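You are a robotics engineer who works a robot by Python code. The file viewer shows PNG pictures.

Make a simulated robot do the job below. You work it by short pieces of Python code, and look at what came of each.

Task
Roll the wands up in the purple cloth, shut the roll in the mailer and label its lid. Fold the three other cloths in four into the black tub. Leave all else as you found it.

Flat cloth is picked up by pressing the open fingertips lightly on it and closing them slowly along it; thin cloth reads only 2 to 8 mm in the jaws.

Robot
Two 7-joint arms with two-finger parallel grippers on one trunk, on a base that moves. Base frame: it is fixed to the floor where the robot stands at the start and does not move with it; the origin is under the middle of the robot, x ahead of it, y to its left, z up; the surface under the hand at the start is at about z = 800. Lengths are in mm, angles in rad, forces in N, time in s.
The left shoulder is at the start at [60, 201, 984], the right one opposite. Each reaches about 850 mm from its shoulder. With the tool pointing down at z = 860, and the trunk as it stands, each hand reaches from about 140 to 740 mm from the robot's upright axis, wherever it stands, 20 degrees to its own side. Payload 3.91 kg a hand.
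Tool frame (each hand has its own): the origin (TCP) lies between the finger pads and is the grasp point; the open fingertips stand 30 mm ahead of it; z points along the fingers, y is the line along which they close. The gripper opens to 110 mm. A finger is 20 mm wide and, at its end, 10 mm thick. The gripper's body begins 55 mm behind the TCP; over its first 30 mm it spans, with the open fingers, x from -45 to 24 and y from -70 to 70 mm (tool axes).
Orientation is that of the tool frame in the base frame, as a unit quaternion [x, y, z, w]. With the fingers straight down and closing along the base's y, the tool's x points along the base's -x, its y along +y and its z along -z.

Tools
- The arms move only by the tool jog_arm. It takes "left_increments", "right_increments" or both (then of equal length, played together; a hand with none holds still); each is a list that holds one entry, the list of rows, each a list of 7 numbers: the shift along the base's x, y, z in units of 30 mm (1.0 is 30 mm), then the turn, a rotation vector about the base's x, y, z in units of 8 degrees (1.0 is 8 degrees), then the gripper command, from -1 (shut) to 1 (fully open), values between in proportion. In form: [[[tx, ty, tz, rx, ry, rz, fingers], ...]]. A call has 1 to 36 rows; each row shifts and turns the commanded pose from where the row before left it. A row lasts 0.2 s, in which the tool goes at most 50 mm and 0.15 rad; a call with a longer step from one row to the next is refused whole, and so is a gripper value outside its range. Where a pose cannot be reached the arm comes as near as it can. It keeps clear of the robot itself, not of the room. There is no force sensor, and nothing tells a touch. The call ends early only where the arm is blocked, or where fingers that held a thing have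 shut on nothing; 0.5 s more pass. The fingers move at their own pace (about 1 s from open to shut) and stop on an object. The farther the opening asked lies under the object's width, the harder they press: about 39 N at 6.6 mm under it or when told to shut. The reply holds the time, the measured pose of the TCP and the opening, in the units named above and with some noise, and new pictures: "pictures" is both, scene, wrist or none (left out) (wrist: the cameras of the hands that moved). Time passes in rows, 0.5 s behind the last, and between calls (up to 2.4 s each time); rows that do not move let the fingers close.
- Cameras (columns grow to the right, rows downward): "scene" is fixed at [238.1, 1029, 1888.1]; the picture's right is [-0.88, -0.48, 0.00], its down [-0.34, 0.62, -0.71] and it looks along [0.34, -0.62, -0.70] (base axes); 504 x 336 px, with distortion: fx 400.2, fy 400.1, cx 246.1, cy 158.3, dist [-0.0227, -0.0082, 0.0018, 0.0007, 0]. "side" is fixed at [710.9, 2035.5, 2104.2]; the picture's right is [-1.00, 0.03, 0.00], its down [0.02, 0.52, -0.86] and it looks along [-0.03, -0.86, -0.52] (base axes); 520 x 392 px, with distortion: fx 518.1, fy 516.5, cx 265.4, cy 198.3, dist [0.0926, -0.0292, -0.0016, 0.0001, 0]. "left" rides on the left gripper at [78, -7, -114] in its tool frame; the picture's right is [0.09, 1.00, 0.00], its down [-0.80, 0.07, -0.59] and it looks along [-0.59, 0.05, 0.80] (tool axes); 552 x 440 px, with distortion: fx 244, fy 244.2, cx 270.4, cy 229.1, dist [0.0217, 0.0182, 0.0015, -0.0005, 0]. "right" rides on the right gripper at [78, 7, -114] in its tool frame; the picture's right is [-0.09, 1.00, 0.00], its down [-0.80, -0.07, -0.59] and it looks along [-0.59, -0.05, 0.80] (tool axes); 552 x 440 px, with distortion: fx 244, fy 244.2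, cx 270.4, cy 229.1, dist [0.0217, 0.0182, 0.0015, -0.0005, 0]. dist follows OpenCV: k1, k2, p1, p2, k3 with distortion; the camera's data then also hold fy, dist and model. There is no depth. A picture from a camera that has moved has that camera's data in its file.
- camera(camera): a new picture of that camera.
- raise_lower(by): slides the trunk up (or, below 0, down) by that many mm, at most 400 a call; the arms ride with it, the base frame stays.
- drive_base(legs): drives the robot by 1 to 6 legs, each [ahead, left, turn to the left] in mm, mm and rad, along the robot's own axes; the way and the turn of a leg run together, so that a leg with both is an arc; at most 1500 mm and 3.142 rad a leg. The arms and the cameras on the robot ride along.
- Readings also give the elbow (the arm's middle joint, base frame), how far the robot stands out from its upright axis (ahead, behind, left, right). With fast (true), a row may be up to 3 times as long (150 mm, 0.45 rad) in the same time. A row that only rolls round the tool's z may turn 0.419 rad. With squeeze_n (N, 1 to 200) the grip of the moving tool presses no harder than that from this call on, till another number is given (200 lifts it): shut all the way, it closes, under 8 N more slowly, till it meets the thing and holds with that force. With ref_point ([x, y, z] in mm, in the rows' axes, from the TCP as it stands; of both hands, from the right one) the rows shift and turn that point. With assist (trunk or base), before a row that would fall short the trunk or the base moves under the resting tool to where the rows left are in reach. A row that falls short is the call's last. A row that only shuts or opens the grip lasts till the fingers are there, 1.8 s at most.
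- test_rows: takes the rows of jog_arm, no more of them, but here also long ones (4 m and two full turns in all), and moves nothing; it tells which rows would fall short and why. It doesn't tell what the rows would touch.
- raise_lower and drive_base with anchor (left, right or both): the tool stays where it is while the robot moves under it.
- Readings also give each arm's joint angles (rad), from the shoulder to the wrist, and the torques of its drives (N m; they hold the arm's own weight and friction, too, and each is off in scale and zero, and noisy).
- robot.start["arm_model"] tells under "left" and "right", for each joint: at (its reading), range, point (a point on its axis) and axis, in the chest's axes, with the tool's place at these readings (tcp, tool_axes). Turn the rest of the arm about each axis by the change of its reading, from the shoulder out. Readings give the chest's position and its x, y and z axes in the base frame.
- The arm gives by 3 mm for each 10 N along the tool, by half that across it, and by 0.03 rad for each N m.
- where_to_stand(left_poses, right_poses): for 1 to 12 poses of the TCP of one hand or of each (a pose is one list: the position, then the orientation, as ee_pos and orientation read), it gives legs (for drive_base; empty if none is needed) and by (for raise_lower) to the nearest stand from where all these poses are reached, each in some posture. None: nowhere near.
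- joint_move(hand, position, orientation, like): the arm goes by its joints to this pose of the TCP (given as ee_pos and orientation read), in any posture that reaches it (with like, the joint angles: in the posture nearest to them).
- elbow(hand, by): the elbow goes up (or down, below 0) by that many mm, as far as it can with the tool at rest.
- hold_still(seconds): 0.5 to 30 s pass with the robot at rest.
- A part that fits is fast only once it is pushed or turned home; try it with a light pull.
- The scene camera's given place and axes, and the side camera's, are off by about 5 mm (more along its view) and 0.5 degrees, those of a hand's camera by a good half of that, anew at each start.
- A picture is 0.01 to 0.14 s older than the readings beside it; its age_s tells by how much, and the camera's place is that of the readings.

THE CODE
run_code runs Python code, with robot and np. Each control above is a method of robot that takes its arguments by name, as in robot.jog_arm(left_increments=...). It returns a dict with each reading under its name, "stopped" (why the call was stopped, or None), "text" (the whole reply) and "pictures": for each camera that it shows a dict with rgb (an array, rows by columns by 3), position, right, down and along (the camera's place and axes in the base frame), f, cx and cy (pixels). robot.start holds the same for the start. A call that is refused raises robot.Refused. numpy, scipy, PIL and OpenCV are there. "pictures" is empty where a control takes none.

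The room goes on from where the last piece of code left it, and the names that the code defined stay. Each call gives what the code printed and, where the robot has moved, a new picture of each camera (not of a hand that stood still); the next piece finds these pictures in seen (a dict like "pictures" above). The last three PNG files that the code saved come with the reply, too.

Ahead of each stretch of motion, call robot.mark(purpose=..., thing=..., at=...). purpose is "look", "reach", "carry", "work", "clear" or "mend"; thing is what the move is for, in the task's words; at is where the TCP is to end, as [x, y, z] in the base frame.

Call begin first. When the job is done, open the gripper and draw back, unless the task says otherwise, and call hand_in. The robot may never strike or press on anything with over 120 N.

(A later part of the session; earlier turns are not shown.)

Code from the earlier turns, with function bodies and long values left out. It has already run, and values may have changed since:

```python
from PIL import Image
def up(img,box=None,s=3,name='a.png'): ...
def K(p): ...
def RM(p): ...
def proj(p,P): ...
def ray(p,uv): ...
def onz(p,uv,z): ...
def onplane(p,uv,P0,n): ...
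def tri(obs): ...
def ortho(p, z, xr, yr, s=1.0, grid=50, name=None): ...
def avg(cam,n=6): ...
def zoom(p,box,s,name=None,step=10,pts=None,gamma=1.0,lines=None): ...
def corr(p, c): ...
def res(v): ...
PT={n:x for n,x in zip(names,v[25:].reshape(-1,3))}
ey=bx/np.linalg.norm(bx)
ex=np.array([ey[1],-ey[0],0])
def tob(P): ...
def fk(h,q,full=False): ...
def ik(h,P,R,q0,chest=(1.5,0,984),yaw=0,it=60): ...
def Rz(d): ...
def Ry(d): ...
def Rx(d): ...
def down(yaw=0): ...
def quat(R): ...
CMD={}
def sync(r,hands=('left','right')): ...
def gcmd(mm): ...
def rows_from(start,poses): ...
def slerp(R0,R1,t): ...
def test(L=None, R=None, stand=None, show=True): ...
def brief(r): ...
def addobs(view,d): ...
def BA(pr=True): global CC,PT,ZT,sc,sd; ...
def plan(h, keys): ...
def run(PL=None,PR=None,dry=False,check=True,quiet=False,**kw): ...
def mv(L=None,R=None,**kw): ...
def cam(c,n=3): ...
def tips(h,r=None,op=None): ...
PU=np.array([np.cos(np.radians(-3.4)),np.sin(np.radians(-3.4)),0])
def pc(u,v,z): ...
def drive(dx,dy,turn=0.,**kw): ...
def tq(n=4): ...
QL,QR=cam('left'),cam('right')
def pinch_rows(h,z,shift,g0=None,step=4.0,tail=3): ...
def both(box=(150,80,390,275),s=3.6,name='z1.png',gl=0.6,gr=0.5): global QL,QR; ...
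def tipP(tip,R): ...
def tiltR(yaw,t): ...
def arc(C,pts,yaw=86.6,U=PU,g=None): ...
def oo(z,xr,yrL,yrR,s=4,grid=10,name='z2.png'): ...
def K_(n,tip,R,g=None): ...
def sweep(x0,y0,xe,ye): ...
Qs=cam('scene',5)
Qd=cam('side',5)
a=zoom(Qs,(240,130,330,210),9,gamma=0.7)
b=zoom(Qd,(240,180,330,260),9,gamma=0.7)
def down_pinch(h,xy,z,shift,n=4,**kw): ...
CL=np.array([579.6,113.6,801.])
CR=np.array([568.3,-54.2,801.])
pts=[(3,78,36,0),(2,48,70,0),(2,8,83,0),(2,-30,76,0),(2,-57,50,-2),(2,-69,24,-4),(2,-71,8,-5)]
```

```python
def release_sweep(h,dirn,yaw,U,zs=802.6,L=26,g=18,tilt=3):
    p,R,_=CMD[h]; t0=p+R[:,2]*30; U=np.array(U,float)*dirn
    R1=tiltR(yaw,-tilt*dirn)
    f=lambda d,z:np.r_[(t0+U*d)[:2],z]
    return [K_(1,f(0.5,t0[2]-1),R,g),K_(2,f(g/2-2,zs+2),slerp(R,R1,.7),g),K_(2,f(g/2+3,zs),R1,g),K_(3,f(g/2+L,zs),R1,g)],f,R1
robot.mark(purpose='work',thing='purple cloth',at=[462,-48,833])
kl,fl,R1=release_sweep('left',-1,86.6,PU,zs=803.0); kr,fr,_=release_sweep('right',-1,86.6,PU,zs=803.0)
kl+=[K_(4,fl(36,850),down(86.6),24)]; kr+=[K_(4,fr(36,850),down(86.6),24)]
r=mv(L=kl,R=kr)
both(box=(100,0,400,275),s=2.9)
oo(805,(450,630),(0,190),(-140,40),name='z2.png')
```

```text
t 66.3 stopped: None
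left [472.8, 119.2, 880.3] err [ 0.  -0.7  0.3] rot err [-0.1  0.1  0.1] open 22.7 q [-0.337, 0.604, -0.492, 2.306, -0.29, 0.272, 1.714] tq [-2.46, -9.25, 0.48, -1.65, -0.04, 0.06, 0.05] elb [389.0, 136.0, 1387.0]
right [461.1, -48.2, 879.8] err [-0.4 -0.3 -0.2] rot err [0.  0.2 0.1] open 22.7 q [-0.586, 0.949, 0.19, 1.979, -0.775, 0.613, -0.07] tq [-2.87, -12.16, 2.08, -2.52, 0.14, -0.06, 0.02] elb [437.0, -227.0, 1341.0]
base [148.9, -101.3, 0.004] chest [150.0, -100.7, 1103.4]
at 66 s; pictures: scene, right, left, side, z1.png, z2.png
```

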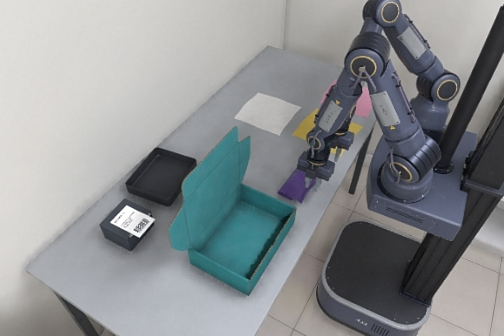

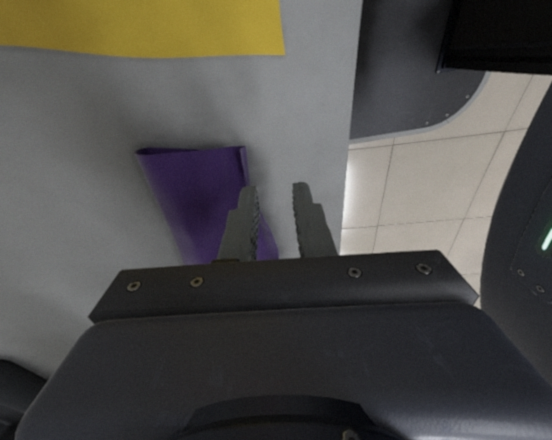

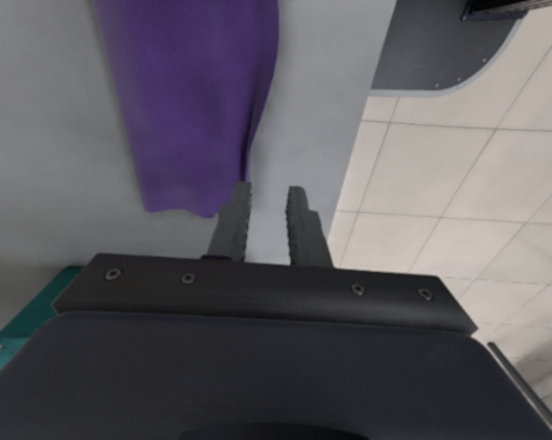

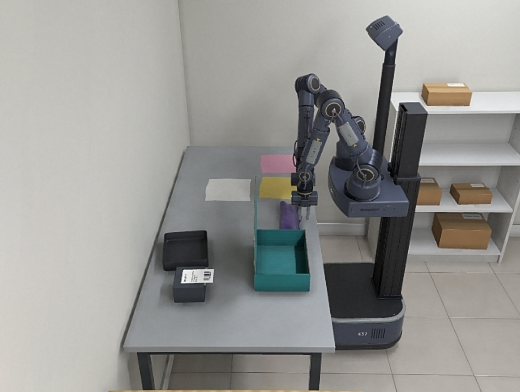

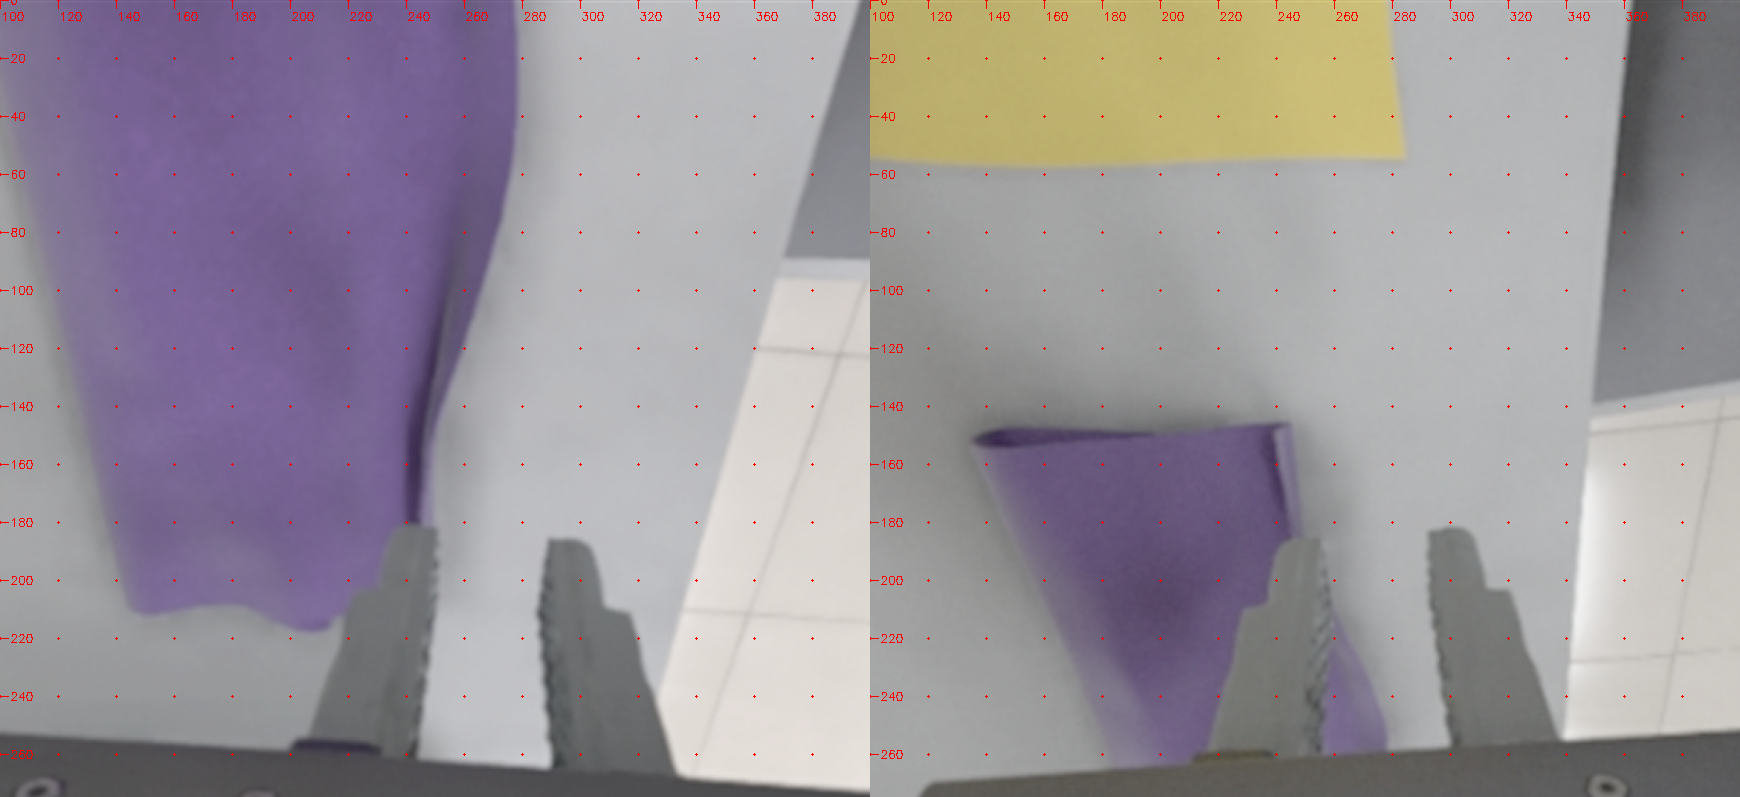

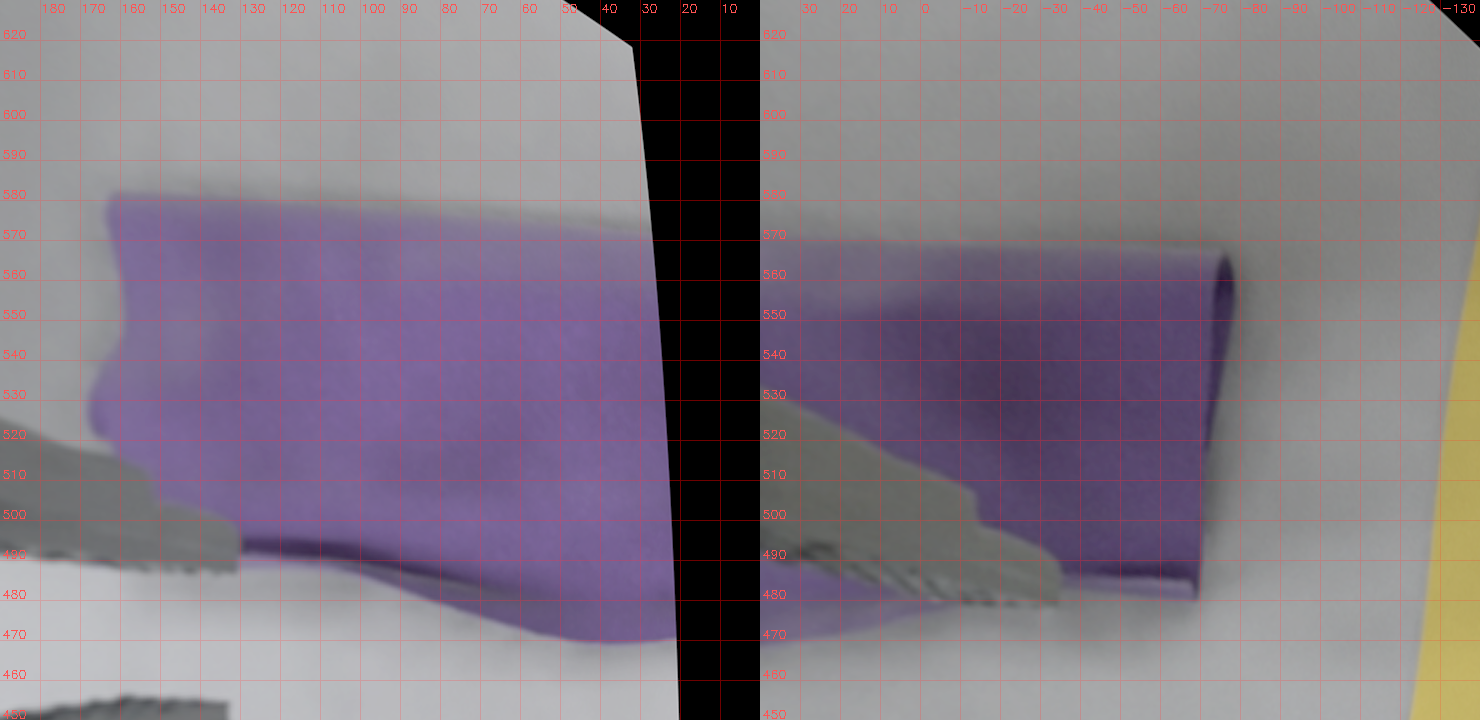

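```python
robot.mark(purpose='reach',thing='roll',at=[544.5,43,834])
r=mv(L=[(2,[482,114,882],None,50),(7,[544.5,43,866],down(86.4),80)],R=[(9,[500,-215,945],down(70),24)])
QL=cam('left'); 
a=ortho(QL,809,(450,620),(-90,170),5,grid=10); Image.fromarray((255*(a/255.)**0.6).astype(np.uint8)).save('z2.png')
```

```text
t 69.2 stopped: None
left [544.7, 43.8, 865.5] err [ 0.2  0.8 -0.5] rot err [ 0.2 -0.1  0.3] open 80.3 q [-0.454, 0.81, -0.4, 2.04, -0.168, 0.393, 1.829] tq [-3.41, -12.84, 0.28, -1.99, 0.01, -0.11, 0.0] elb [428.0, 80.0, 1359.0]
right [499.9, -214.9, 944.5] err [-0.1  0.1 -0.5] rot err [-0.1 -0.1  0. ] open 22.7 q [-0.206, 0.522, 0.145, 2.164, -0.663, 0.691, -0.318] tq [-2.47, -9.74, 1.69, -2.73, 0.15, -0.11, 0.0] elb [374.1, -371.0, 1391.0]
base [148.9, -101.3, 0.004] chest [150.1, -101.6, 1103.3]
at 69 s; pictures: scene, right, left, side, z2.png
```

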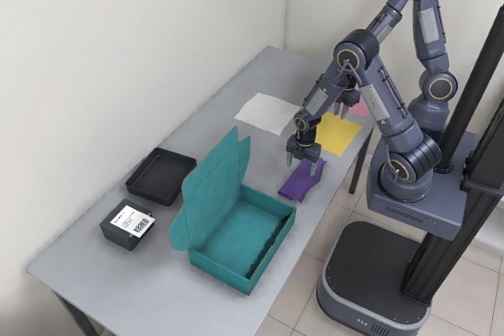

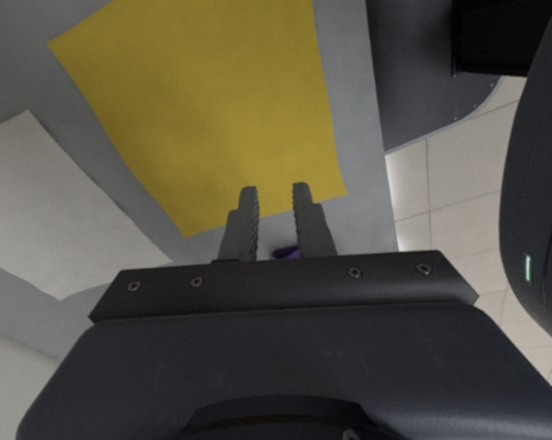

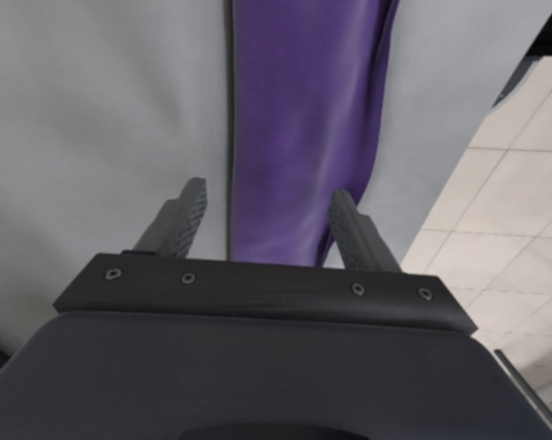

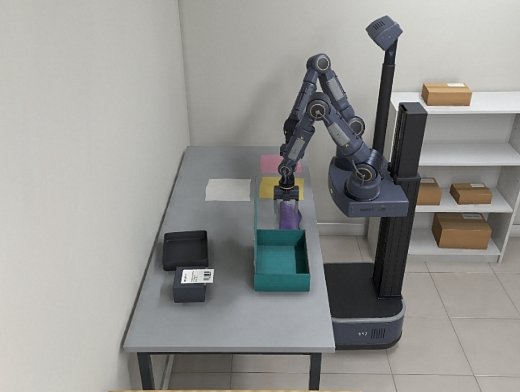

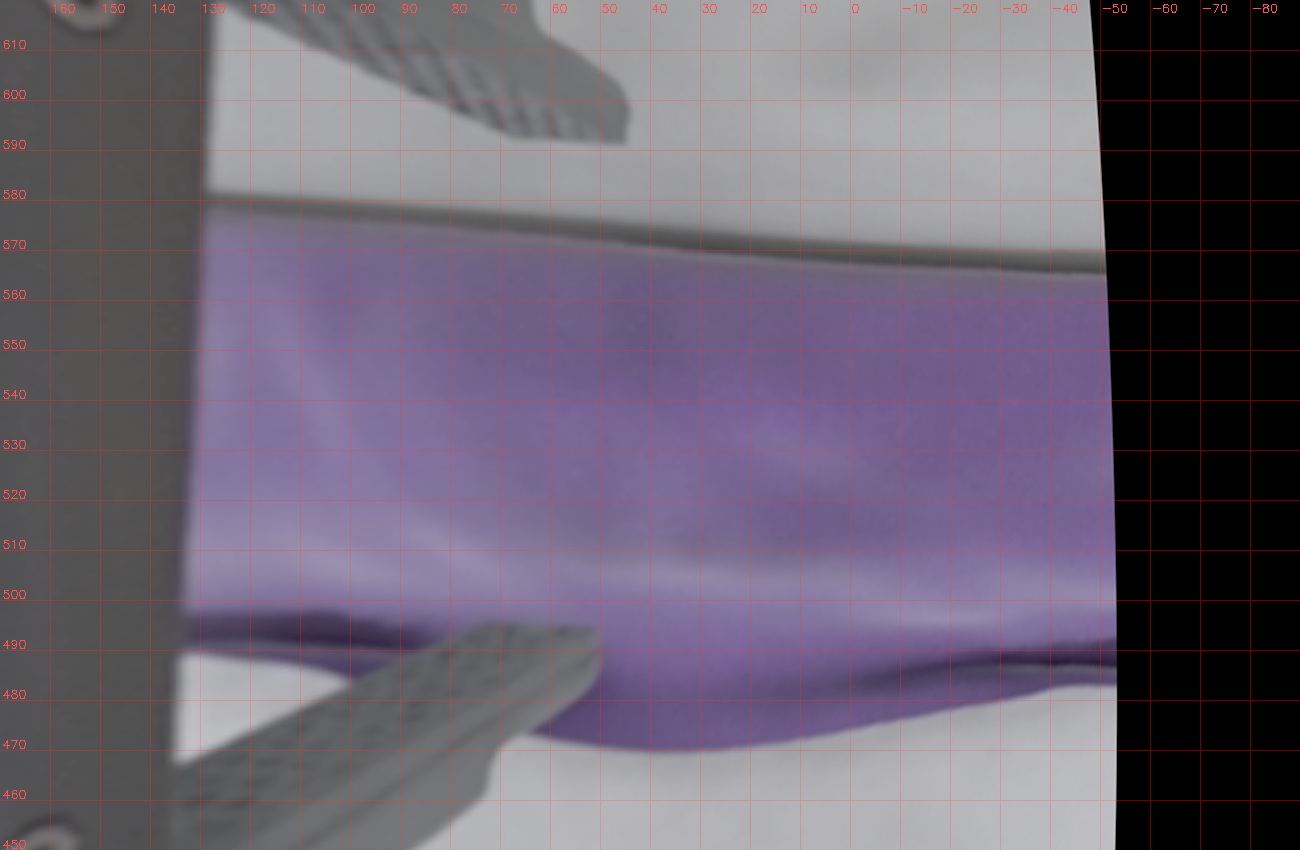

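```python
r=mv(L=[(4,[541.3,42.5,833.6],None,80),(4,[541.3,42.5,833.4],None,52),(1,None,None,0),(4,None,None,0)],squeeze_n=28)
QL=cam('left'); zoom(QL,(120,0,420,275),4,'z1.png',step=20,gamma=0.6);
```

```text
t 72.9 stopped: None
left [541.5, 42.6, 833.0] err [ 0.2  0.1 -0.4] rot err [-0.2  0.1  0.2] open 52.0 q [-0.412, 0.902, -0.382, 2.033, -0.154, 0.302, 1.819] tq [-3.88, -13.73, 0.29, -1.81, 0.0, -0.09, -0.02] elb [451.0, 72.0, 1337.0]
right [499.9, -215.0, 944.6] err [-0.1  0.  -0.4] rot err [-0.1 -0.1  0. ] open 22.7 q [-0.206, 0.522, 0.145, 2.166, -0.663, 0.691, -0.318] tq [-2.77, -9.38, 1.81, -2.99, 0.09, -0.1, 0.04] elb [373.0, -371.0, 1391.0]
base [148.9, -101.3, 0.004] chest [150.2, -101.7, 1103.3]
at 74 s; pictures: scene, left, side, z1.png
```

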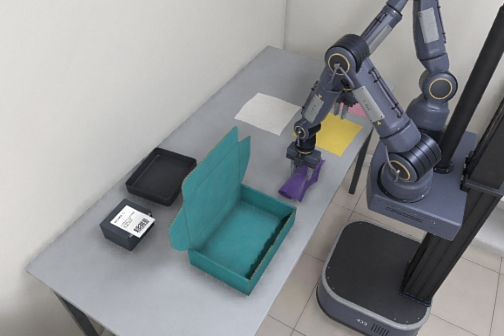

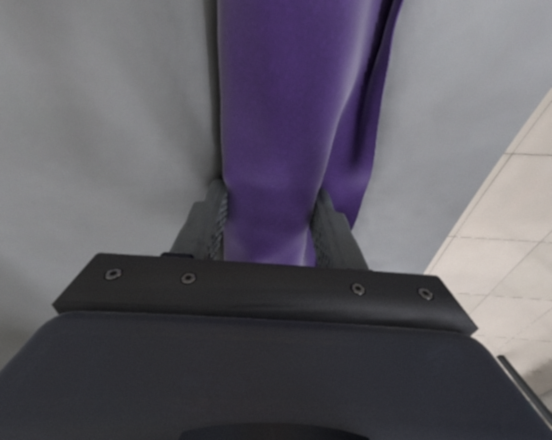

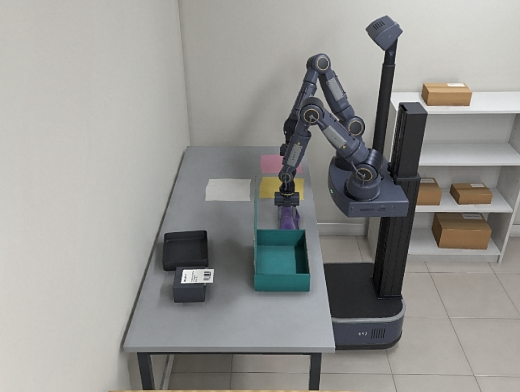

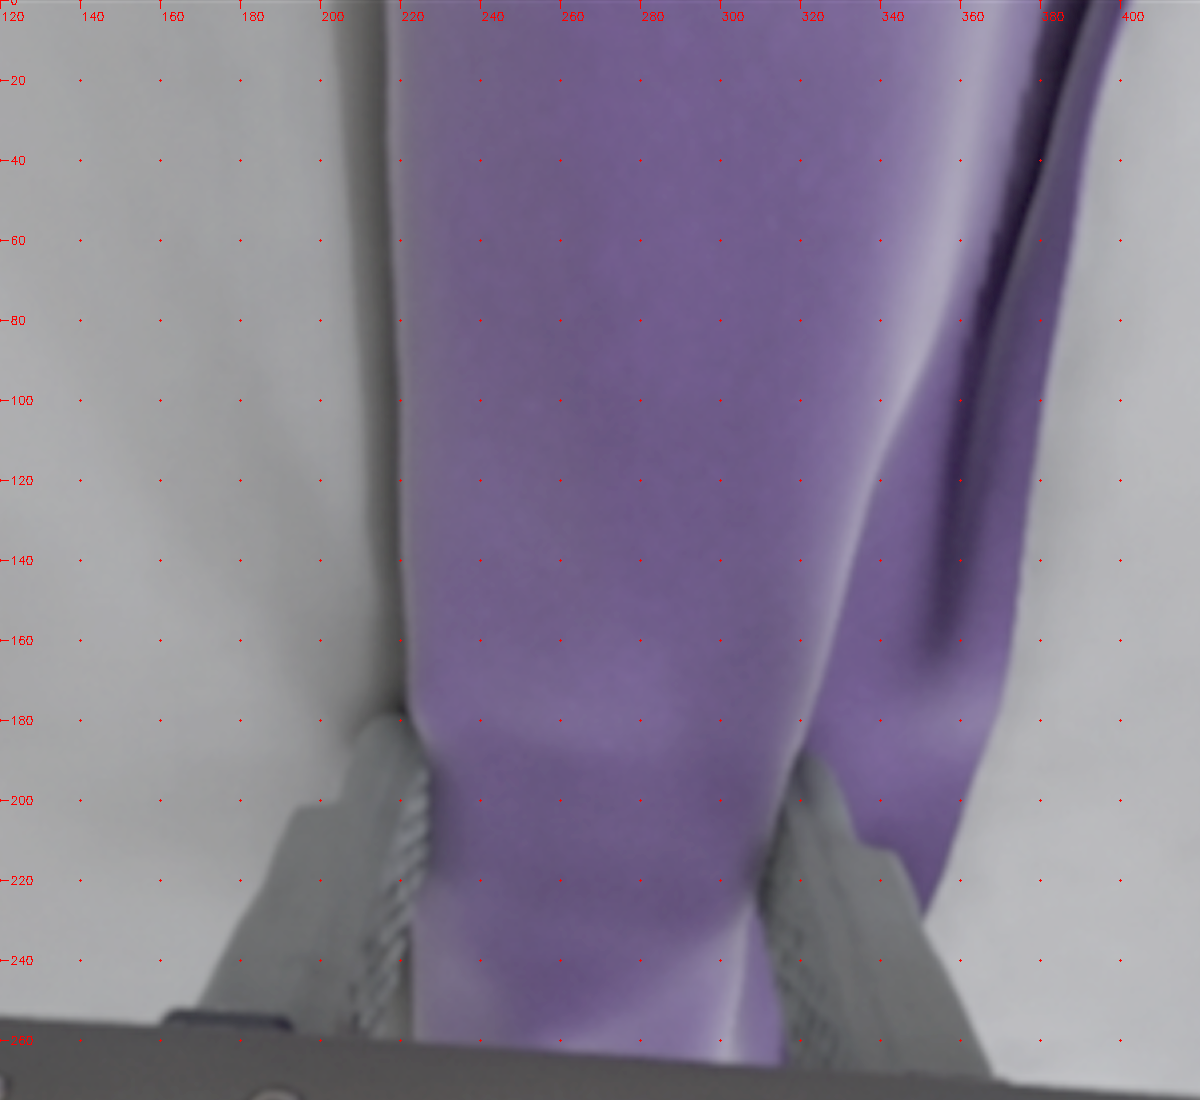

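```python
def now():
    r=robot.camera(camera='side'); 
    if 'left_ee_pos' in r: brief(r)
    else: print(r['text'])
    return r
r=now()
Qs=cam('scene',4); Qd=cam('side',4)
a=zoom(Qs,(255,130,345,210),9,gamma=0.7); b=zoom(Qd,(250,180,340,260),9,gamma=0.7)
Image.fromarray(np.hstack([a,b])).save('z1.png')
```

```text
taken
at 78 s; pictures: z1.png
```

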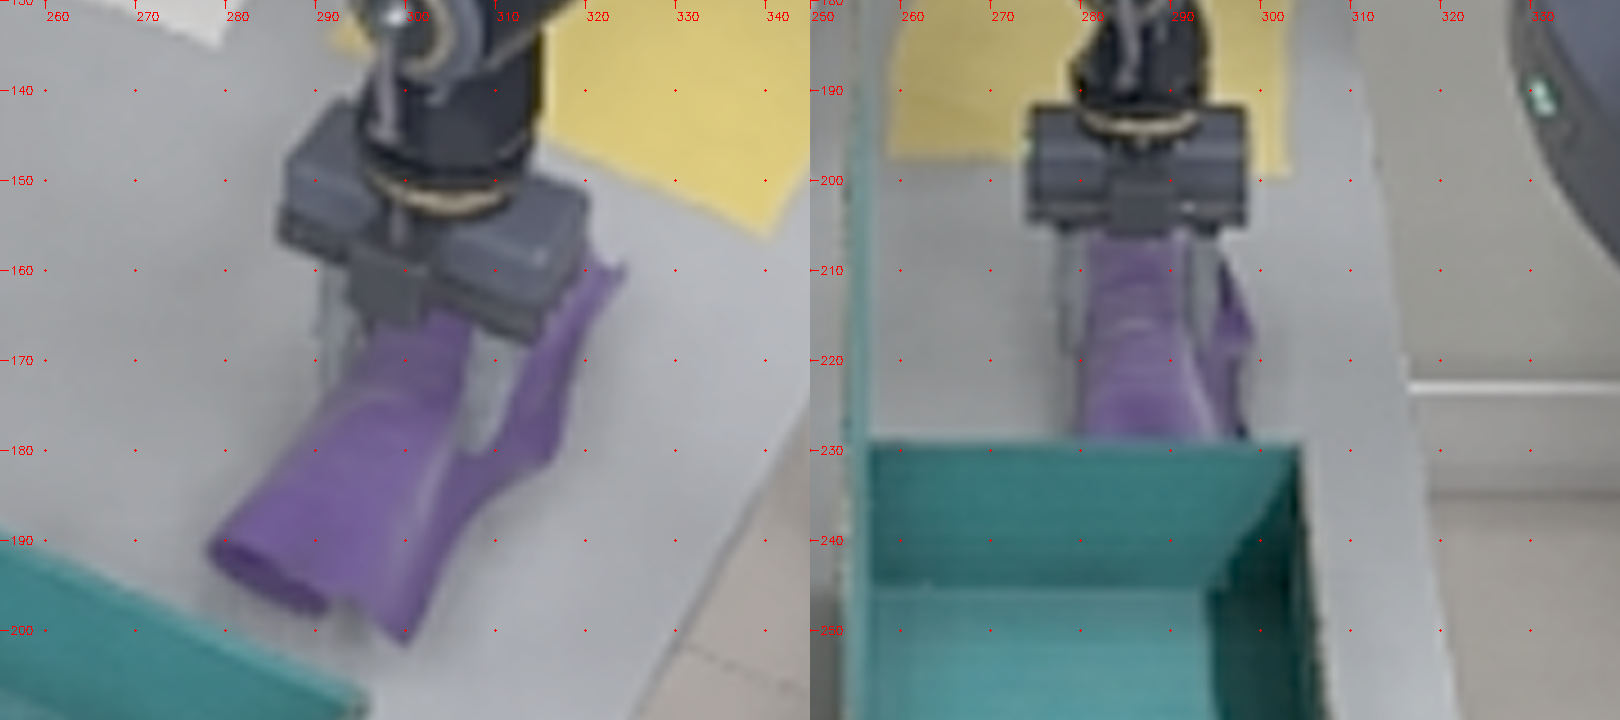

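```python
robot.mark(purpose='carry',thing='roll',at=[570,394,836])
r=mv(L=[(7,[548,60,925],None,None)])
QL=cam('left',1); Qs=cam('scene',1); Qd=cam('side',1)
zoom(QL,(120,0,420,275),4,'z1.png',step=20,gamma=0.6)
a=zoom(Qs,(255,115,345,205),9,gamma=0.7); b=zoom(Qd,(250,165,340,255),9,gamma=0.7)
Image.fromarray(np.hstack([a,b])).save('z2.png')
```

```text
t 80.0 stopped: None
left [548.6, 60.2, 924.9] err [ 0.6  0.2 -0.1] rot err [-0.1  0.1  0.2] open 51.8 q [-0.469, 0.623, -0.412, 2.035, -0.201, 0.578, 1.805] tq [-3.69, -11.88, 0.39, -3.58, 0.01, -0.09, 0.08] elb [384.0, 110.0, 1392.0]
right [500.0, -214.9, 944.6] err [ 0.   0.1 -0.4] rot err [-0.1 -0.1  0. ] open 22.7 q [-0.206, 0.522, 0.145, 2.164, -0.663, 0.691, -0.318] tq [-2.76, -9.31, 1.64, -2.69, 0.12, -0.13, 0.03] elb [374.0, -371.0, 1391.0]
base [148.9, -101.3, 0.004] chest [150.1, -101.5, 1103.4]
at 81 s; pictures: scene, left, side, z1.png, z2.png
```

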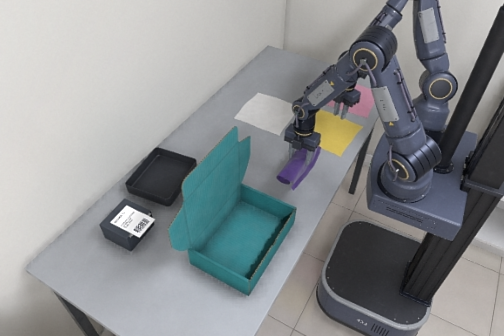

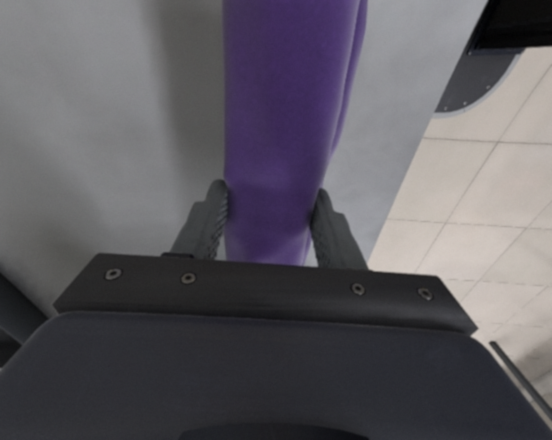

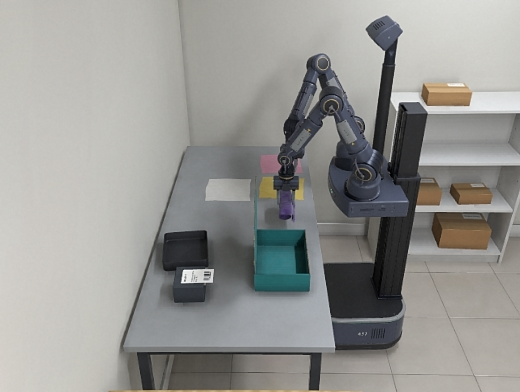

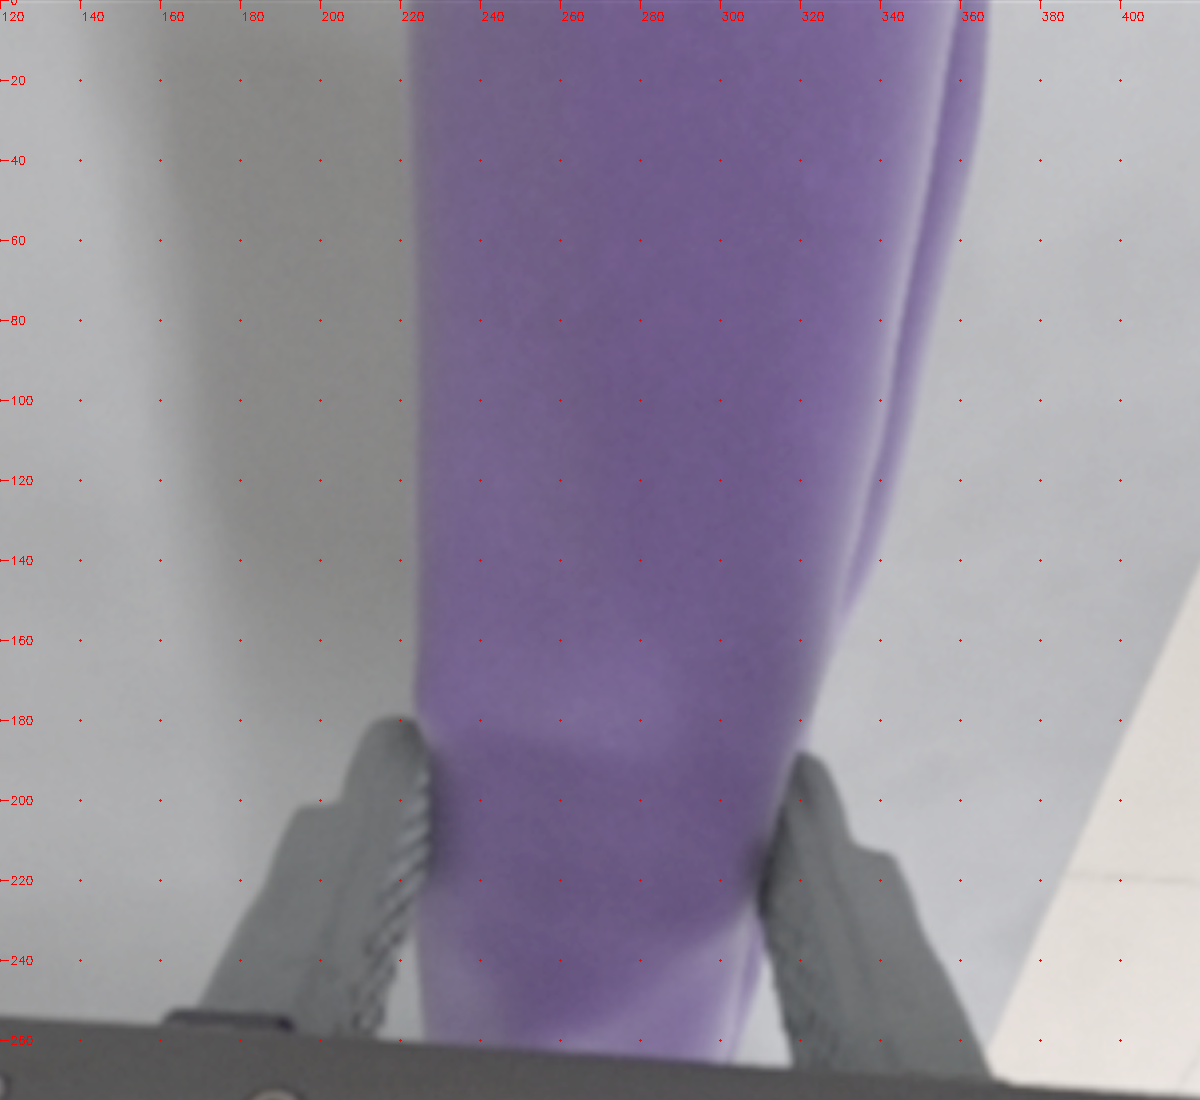

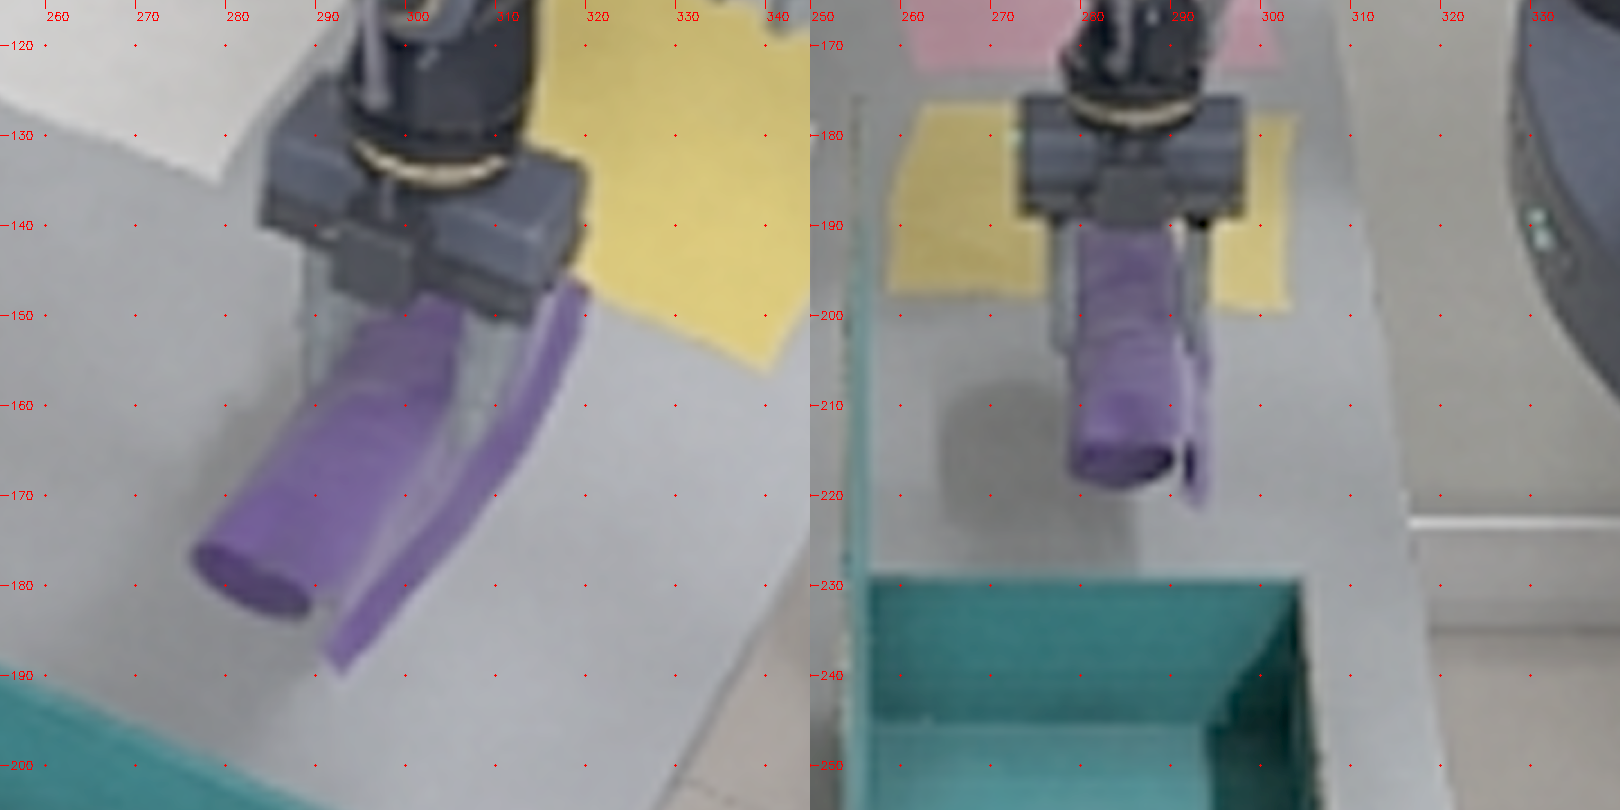

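```python
BC=(PT['BNL']+PT['BNR']+PT['BFL']+PT['BFR'])/4; BYAW=-2.2
def setbox(c,yaw):
    global BC,BYAW,ex,ey
    BC=np.array([c[0],c[1],0.]); BYAW=yaw; ex=Rz(yaw)@np.array([1.,0,0]); ey=Rz(yaw)@np.array([0,1.,0])
setbox(BC,-2.2)
def bp(X,Y,z): return BC+ex*X+ey*Y+np.array([0,0,z])
print(BC)
robot.mark(purpose='carry',thing='roll',at=list(bp(-28,-1,837)))
Y0=90+BYAW
r=mv(L=[(4,[552,105,962],None,None),(7,[575,300,968],tiltR(Y0,-4),None),K_(6,bp(35,-1,905),tiltR(Y0,-15))])
QL=cam('left',1); Qs=cam('scene',1); Qd=cam('side',1)
def boxlines(z=880):
    return [[bp(-102,-150,z),bp(102,-150,z),bp(102,150,z),bp(-102,150,z),bp(-102,-150,z)],[bp(-99,-139.5,803),bp(99,-139.5,803),bp(99,139.5,803),bp(-99,139.5,803),bp(-99,-139.5,803)]]
zoom(QL,(0,0,552,275),3,'z1.png',step=20,gamma=0.6,lines=boxlines())
a=zoom(Qs,(180,150,310,300),6,gamma=0.7,lines=boxlines()); b=zoom(Qd,(220,150,350,300),6,gamma=0.7,lines=boxlines())
Image.fromarray(np.hstack([a,b])).save('z2.png')
```

```text
[589.27774492 394.63558439   0.        ]
t 85.5 stopped: None
left [616.7, 392.7, 934.0] err [0.2 0.1 0. ] rot err [ 0.1  0.2 -0.1] open 51.7 q [0.429, 0.562, -0.302, 1.566, 0.098, 0.62, 0.761] tq [-4.0, -16.17, 0.54, -5.51, 0.14, -0.27, 0.09] elb [371.0, 269.0, 1347.0]
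right [499.9, -214.1, 944.7] err [-0.1  0.9 -0.3] rot err [-0.1 -0.1  0. ] open 22.7 q [-0.206, 0.522, 0.145, 2.164, -0.663, 0.691, -0.318] tq [-2.69, -9.31, 1.61, -2.73, 0.1, -0.15, 0.02] elb [373.0, -371.0, 1391.0]
base [148.9, -101.3, 0.004] chest [150.1, -100.6, 1103.4]
at 86 s; pictures: scene, left, side, z1.png, z2.png
```

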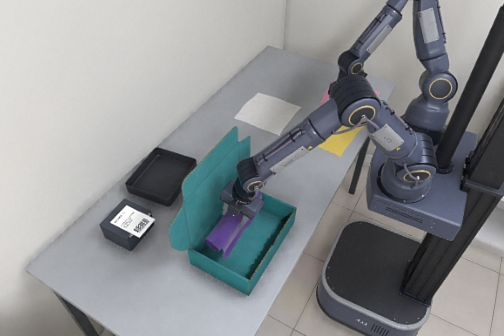

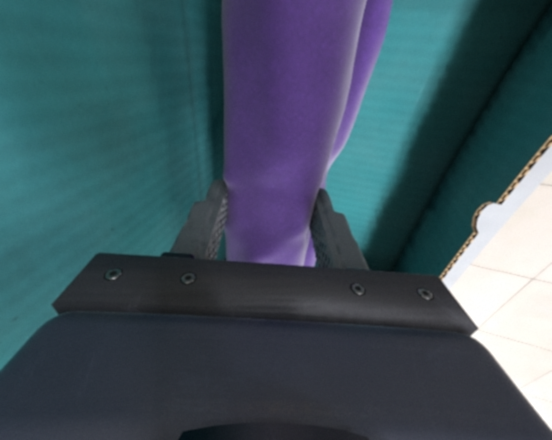

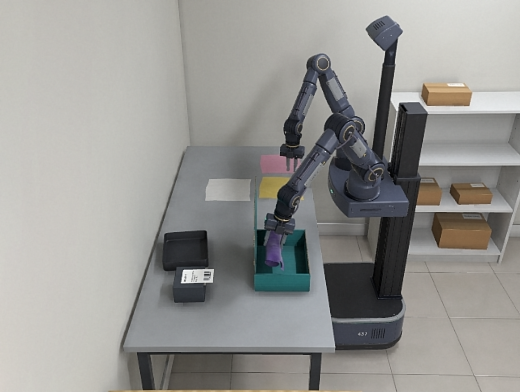

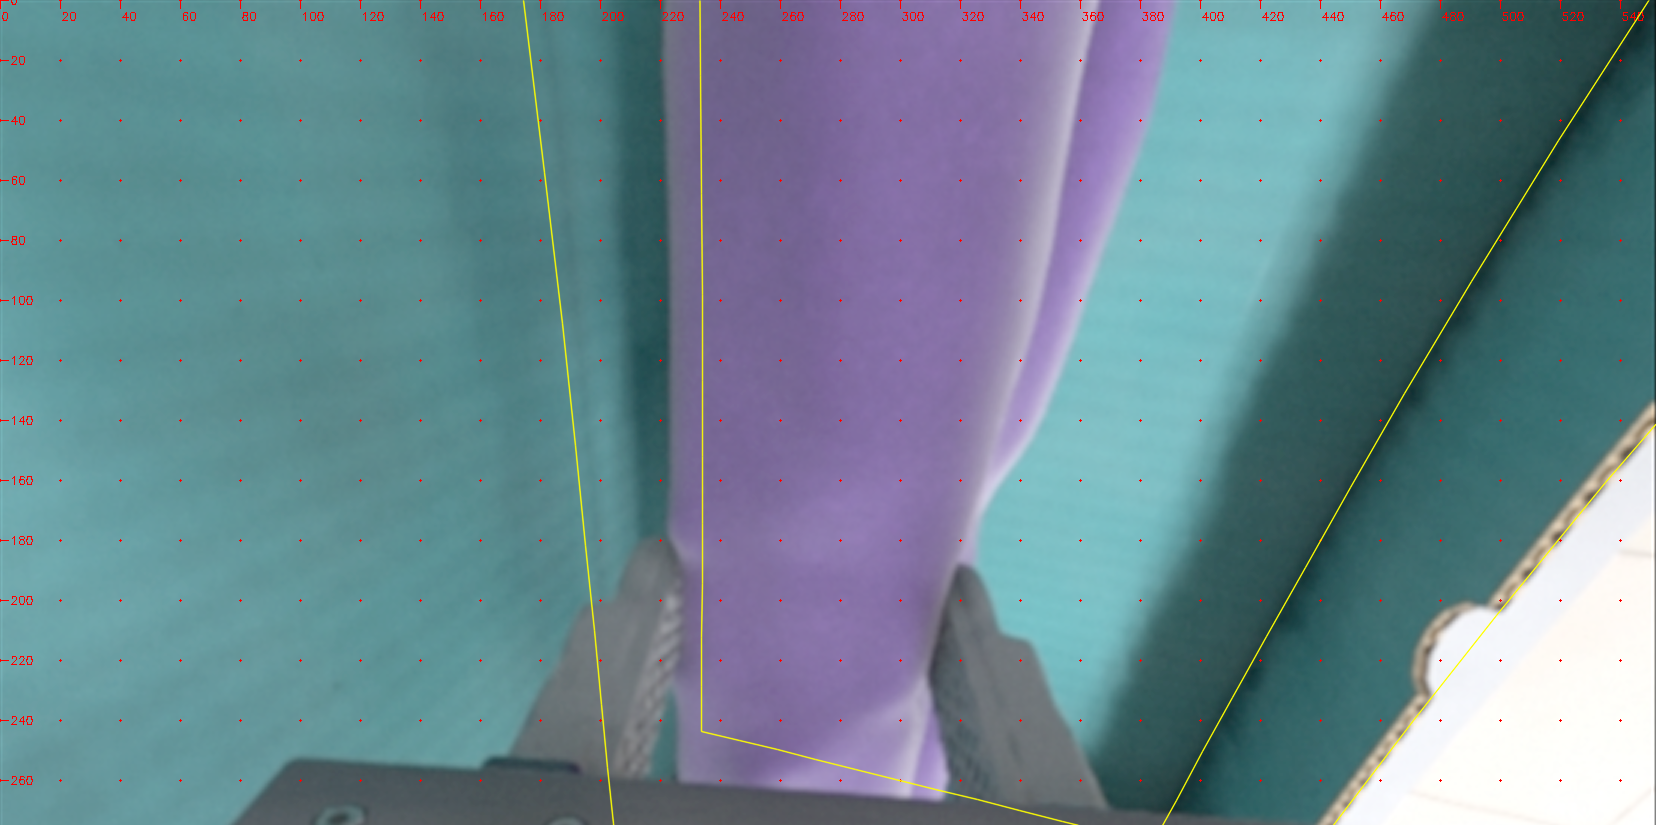

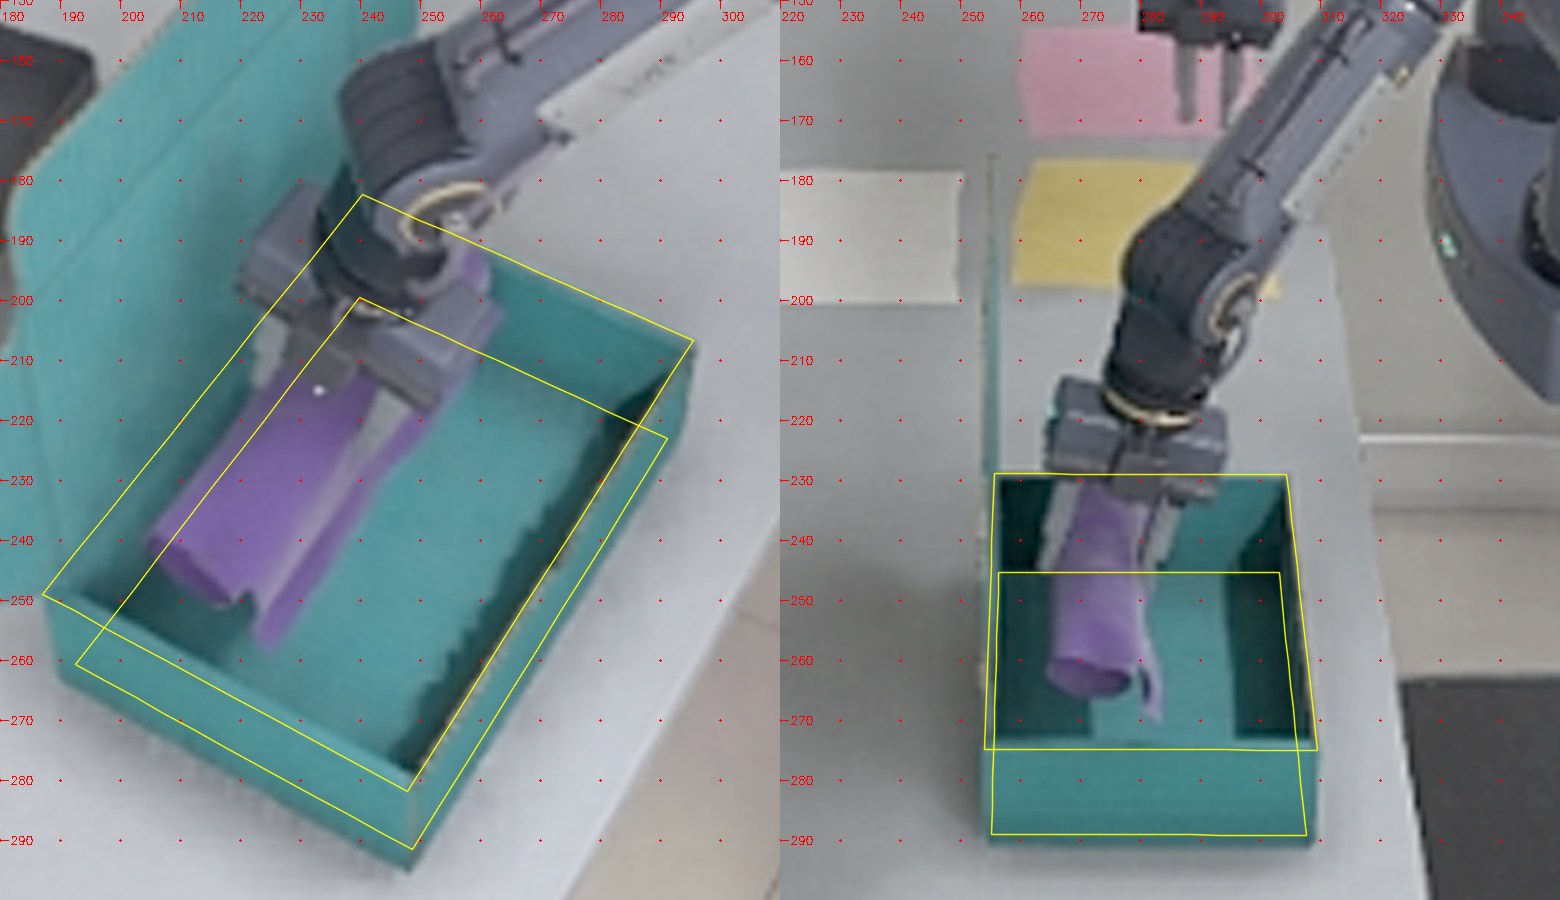

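```python
print('notch',tob(onz(QL,(490,201),880)),tob(onz(QL,(475,233),880)))
r=mv(L=[K_(5,bp(52,-1,858),tiltR(Y0,-28)),K_(3,bp(40,-1,842),tiltR(Y0,-28)),K_(3,bp(18,-1,830),tiltR(Y0,-24))])
QL=cam('left',1); Qs=cam('scene',1); Qd=cam('side',1)
zoom(QL,(0,0,552,275),3,'z1.png',step=20,gamma=0.6)
a=zoom(Qs,(180,150,310,300),6,gamma=0.7); b=zoom(Qd,(220,150,350,300),6,gamma=0.7)
Image.fromarray(np.hstack([a,b])).save('z2.png')
```

```text
notch [-96.7 -15.3 880. ] [-101.2    7.9  880. ]
t 91.5 stopped: None
left [594.5, 393.8, 858.1] err [-0.5  0.4  0.7] rot err [-0.2  0.   0.1] open 51.7 q [0.771, 0.649, -0.009, 1.71, 0.3, 0.271, 0.412] tq [-2.95, -17.26, 1.92, -4.1, 0.15, -0.22, -0.03] elb [354.0, 326.0, 1308.0]
right [499.9, -213.9, 944.7] err [-0.1  1.1 -0.3] rot err [-0.1 -0.1  0. ] open 22.7 q [-0.206, 0.522, 0.145, 2.164, -0.663, 0.691, -0.318] tq [-2.68, -9.52, 1.74, -2.88, 0.12, -0.13, 0.01] elb [374.0, -371.0, 1391.0]
base [148.9, -101.3, 0.004] chest [150.0, -100.4, 1103.4]
at 92 s; pictures: scene, left, side, z1.png, z2.png
```

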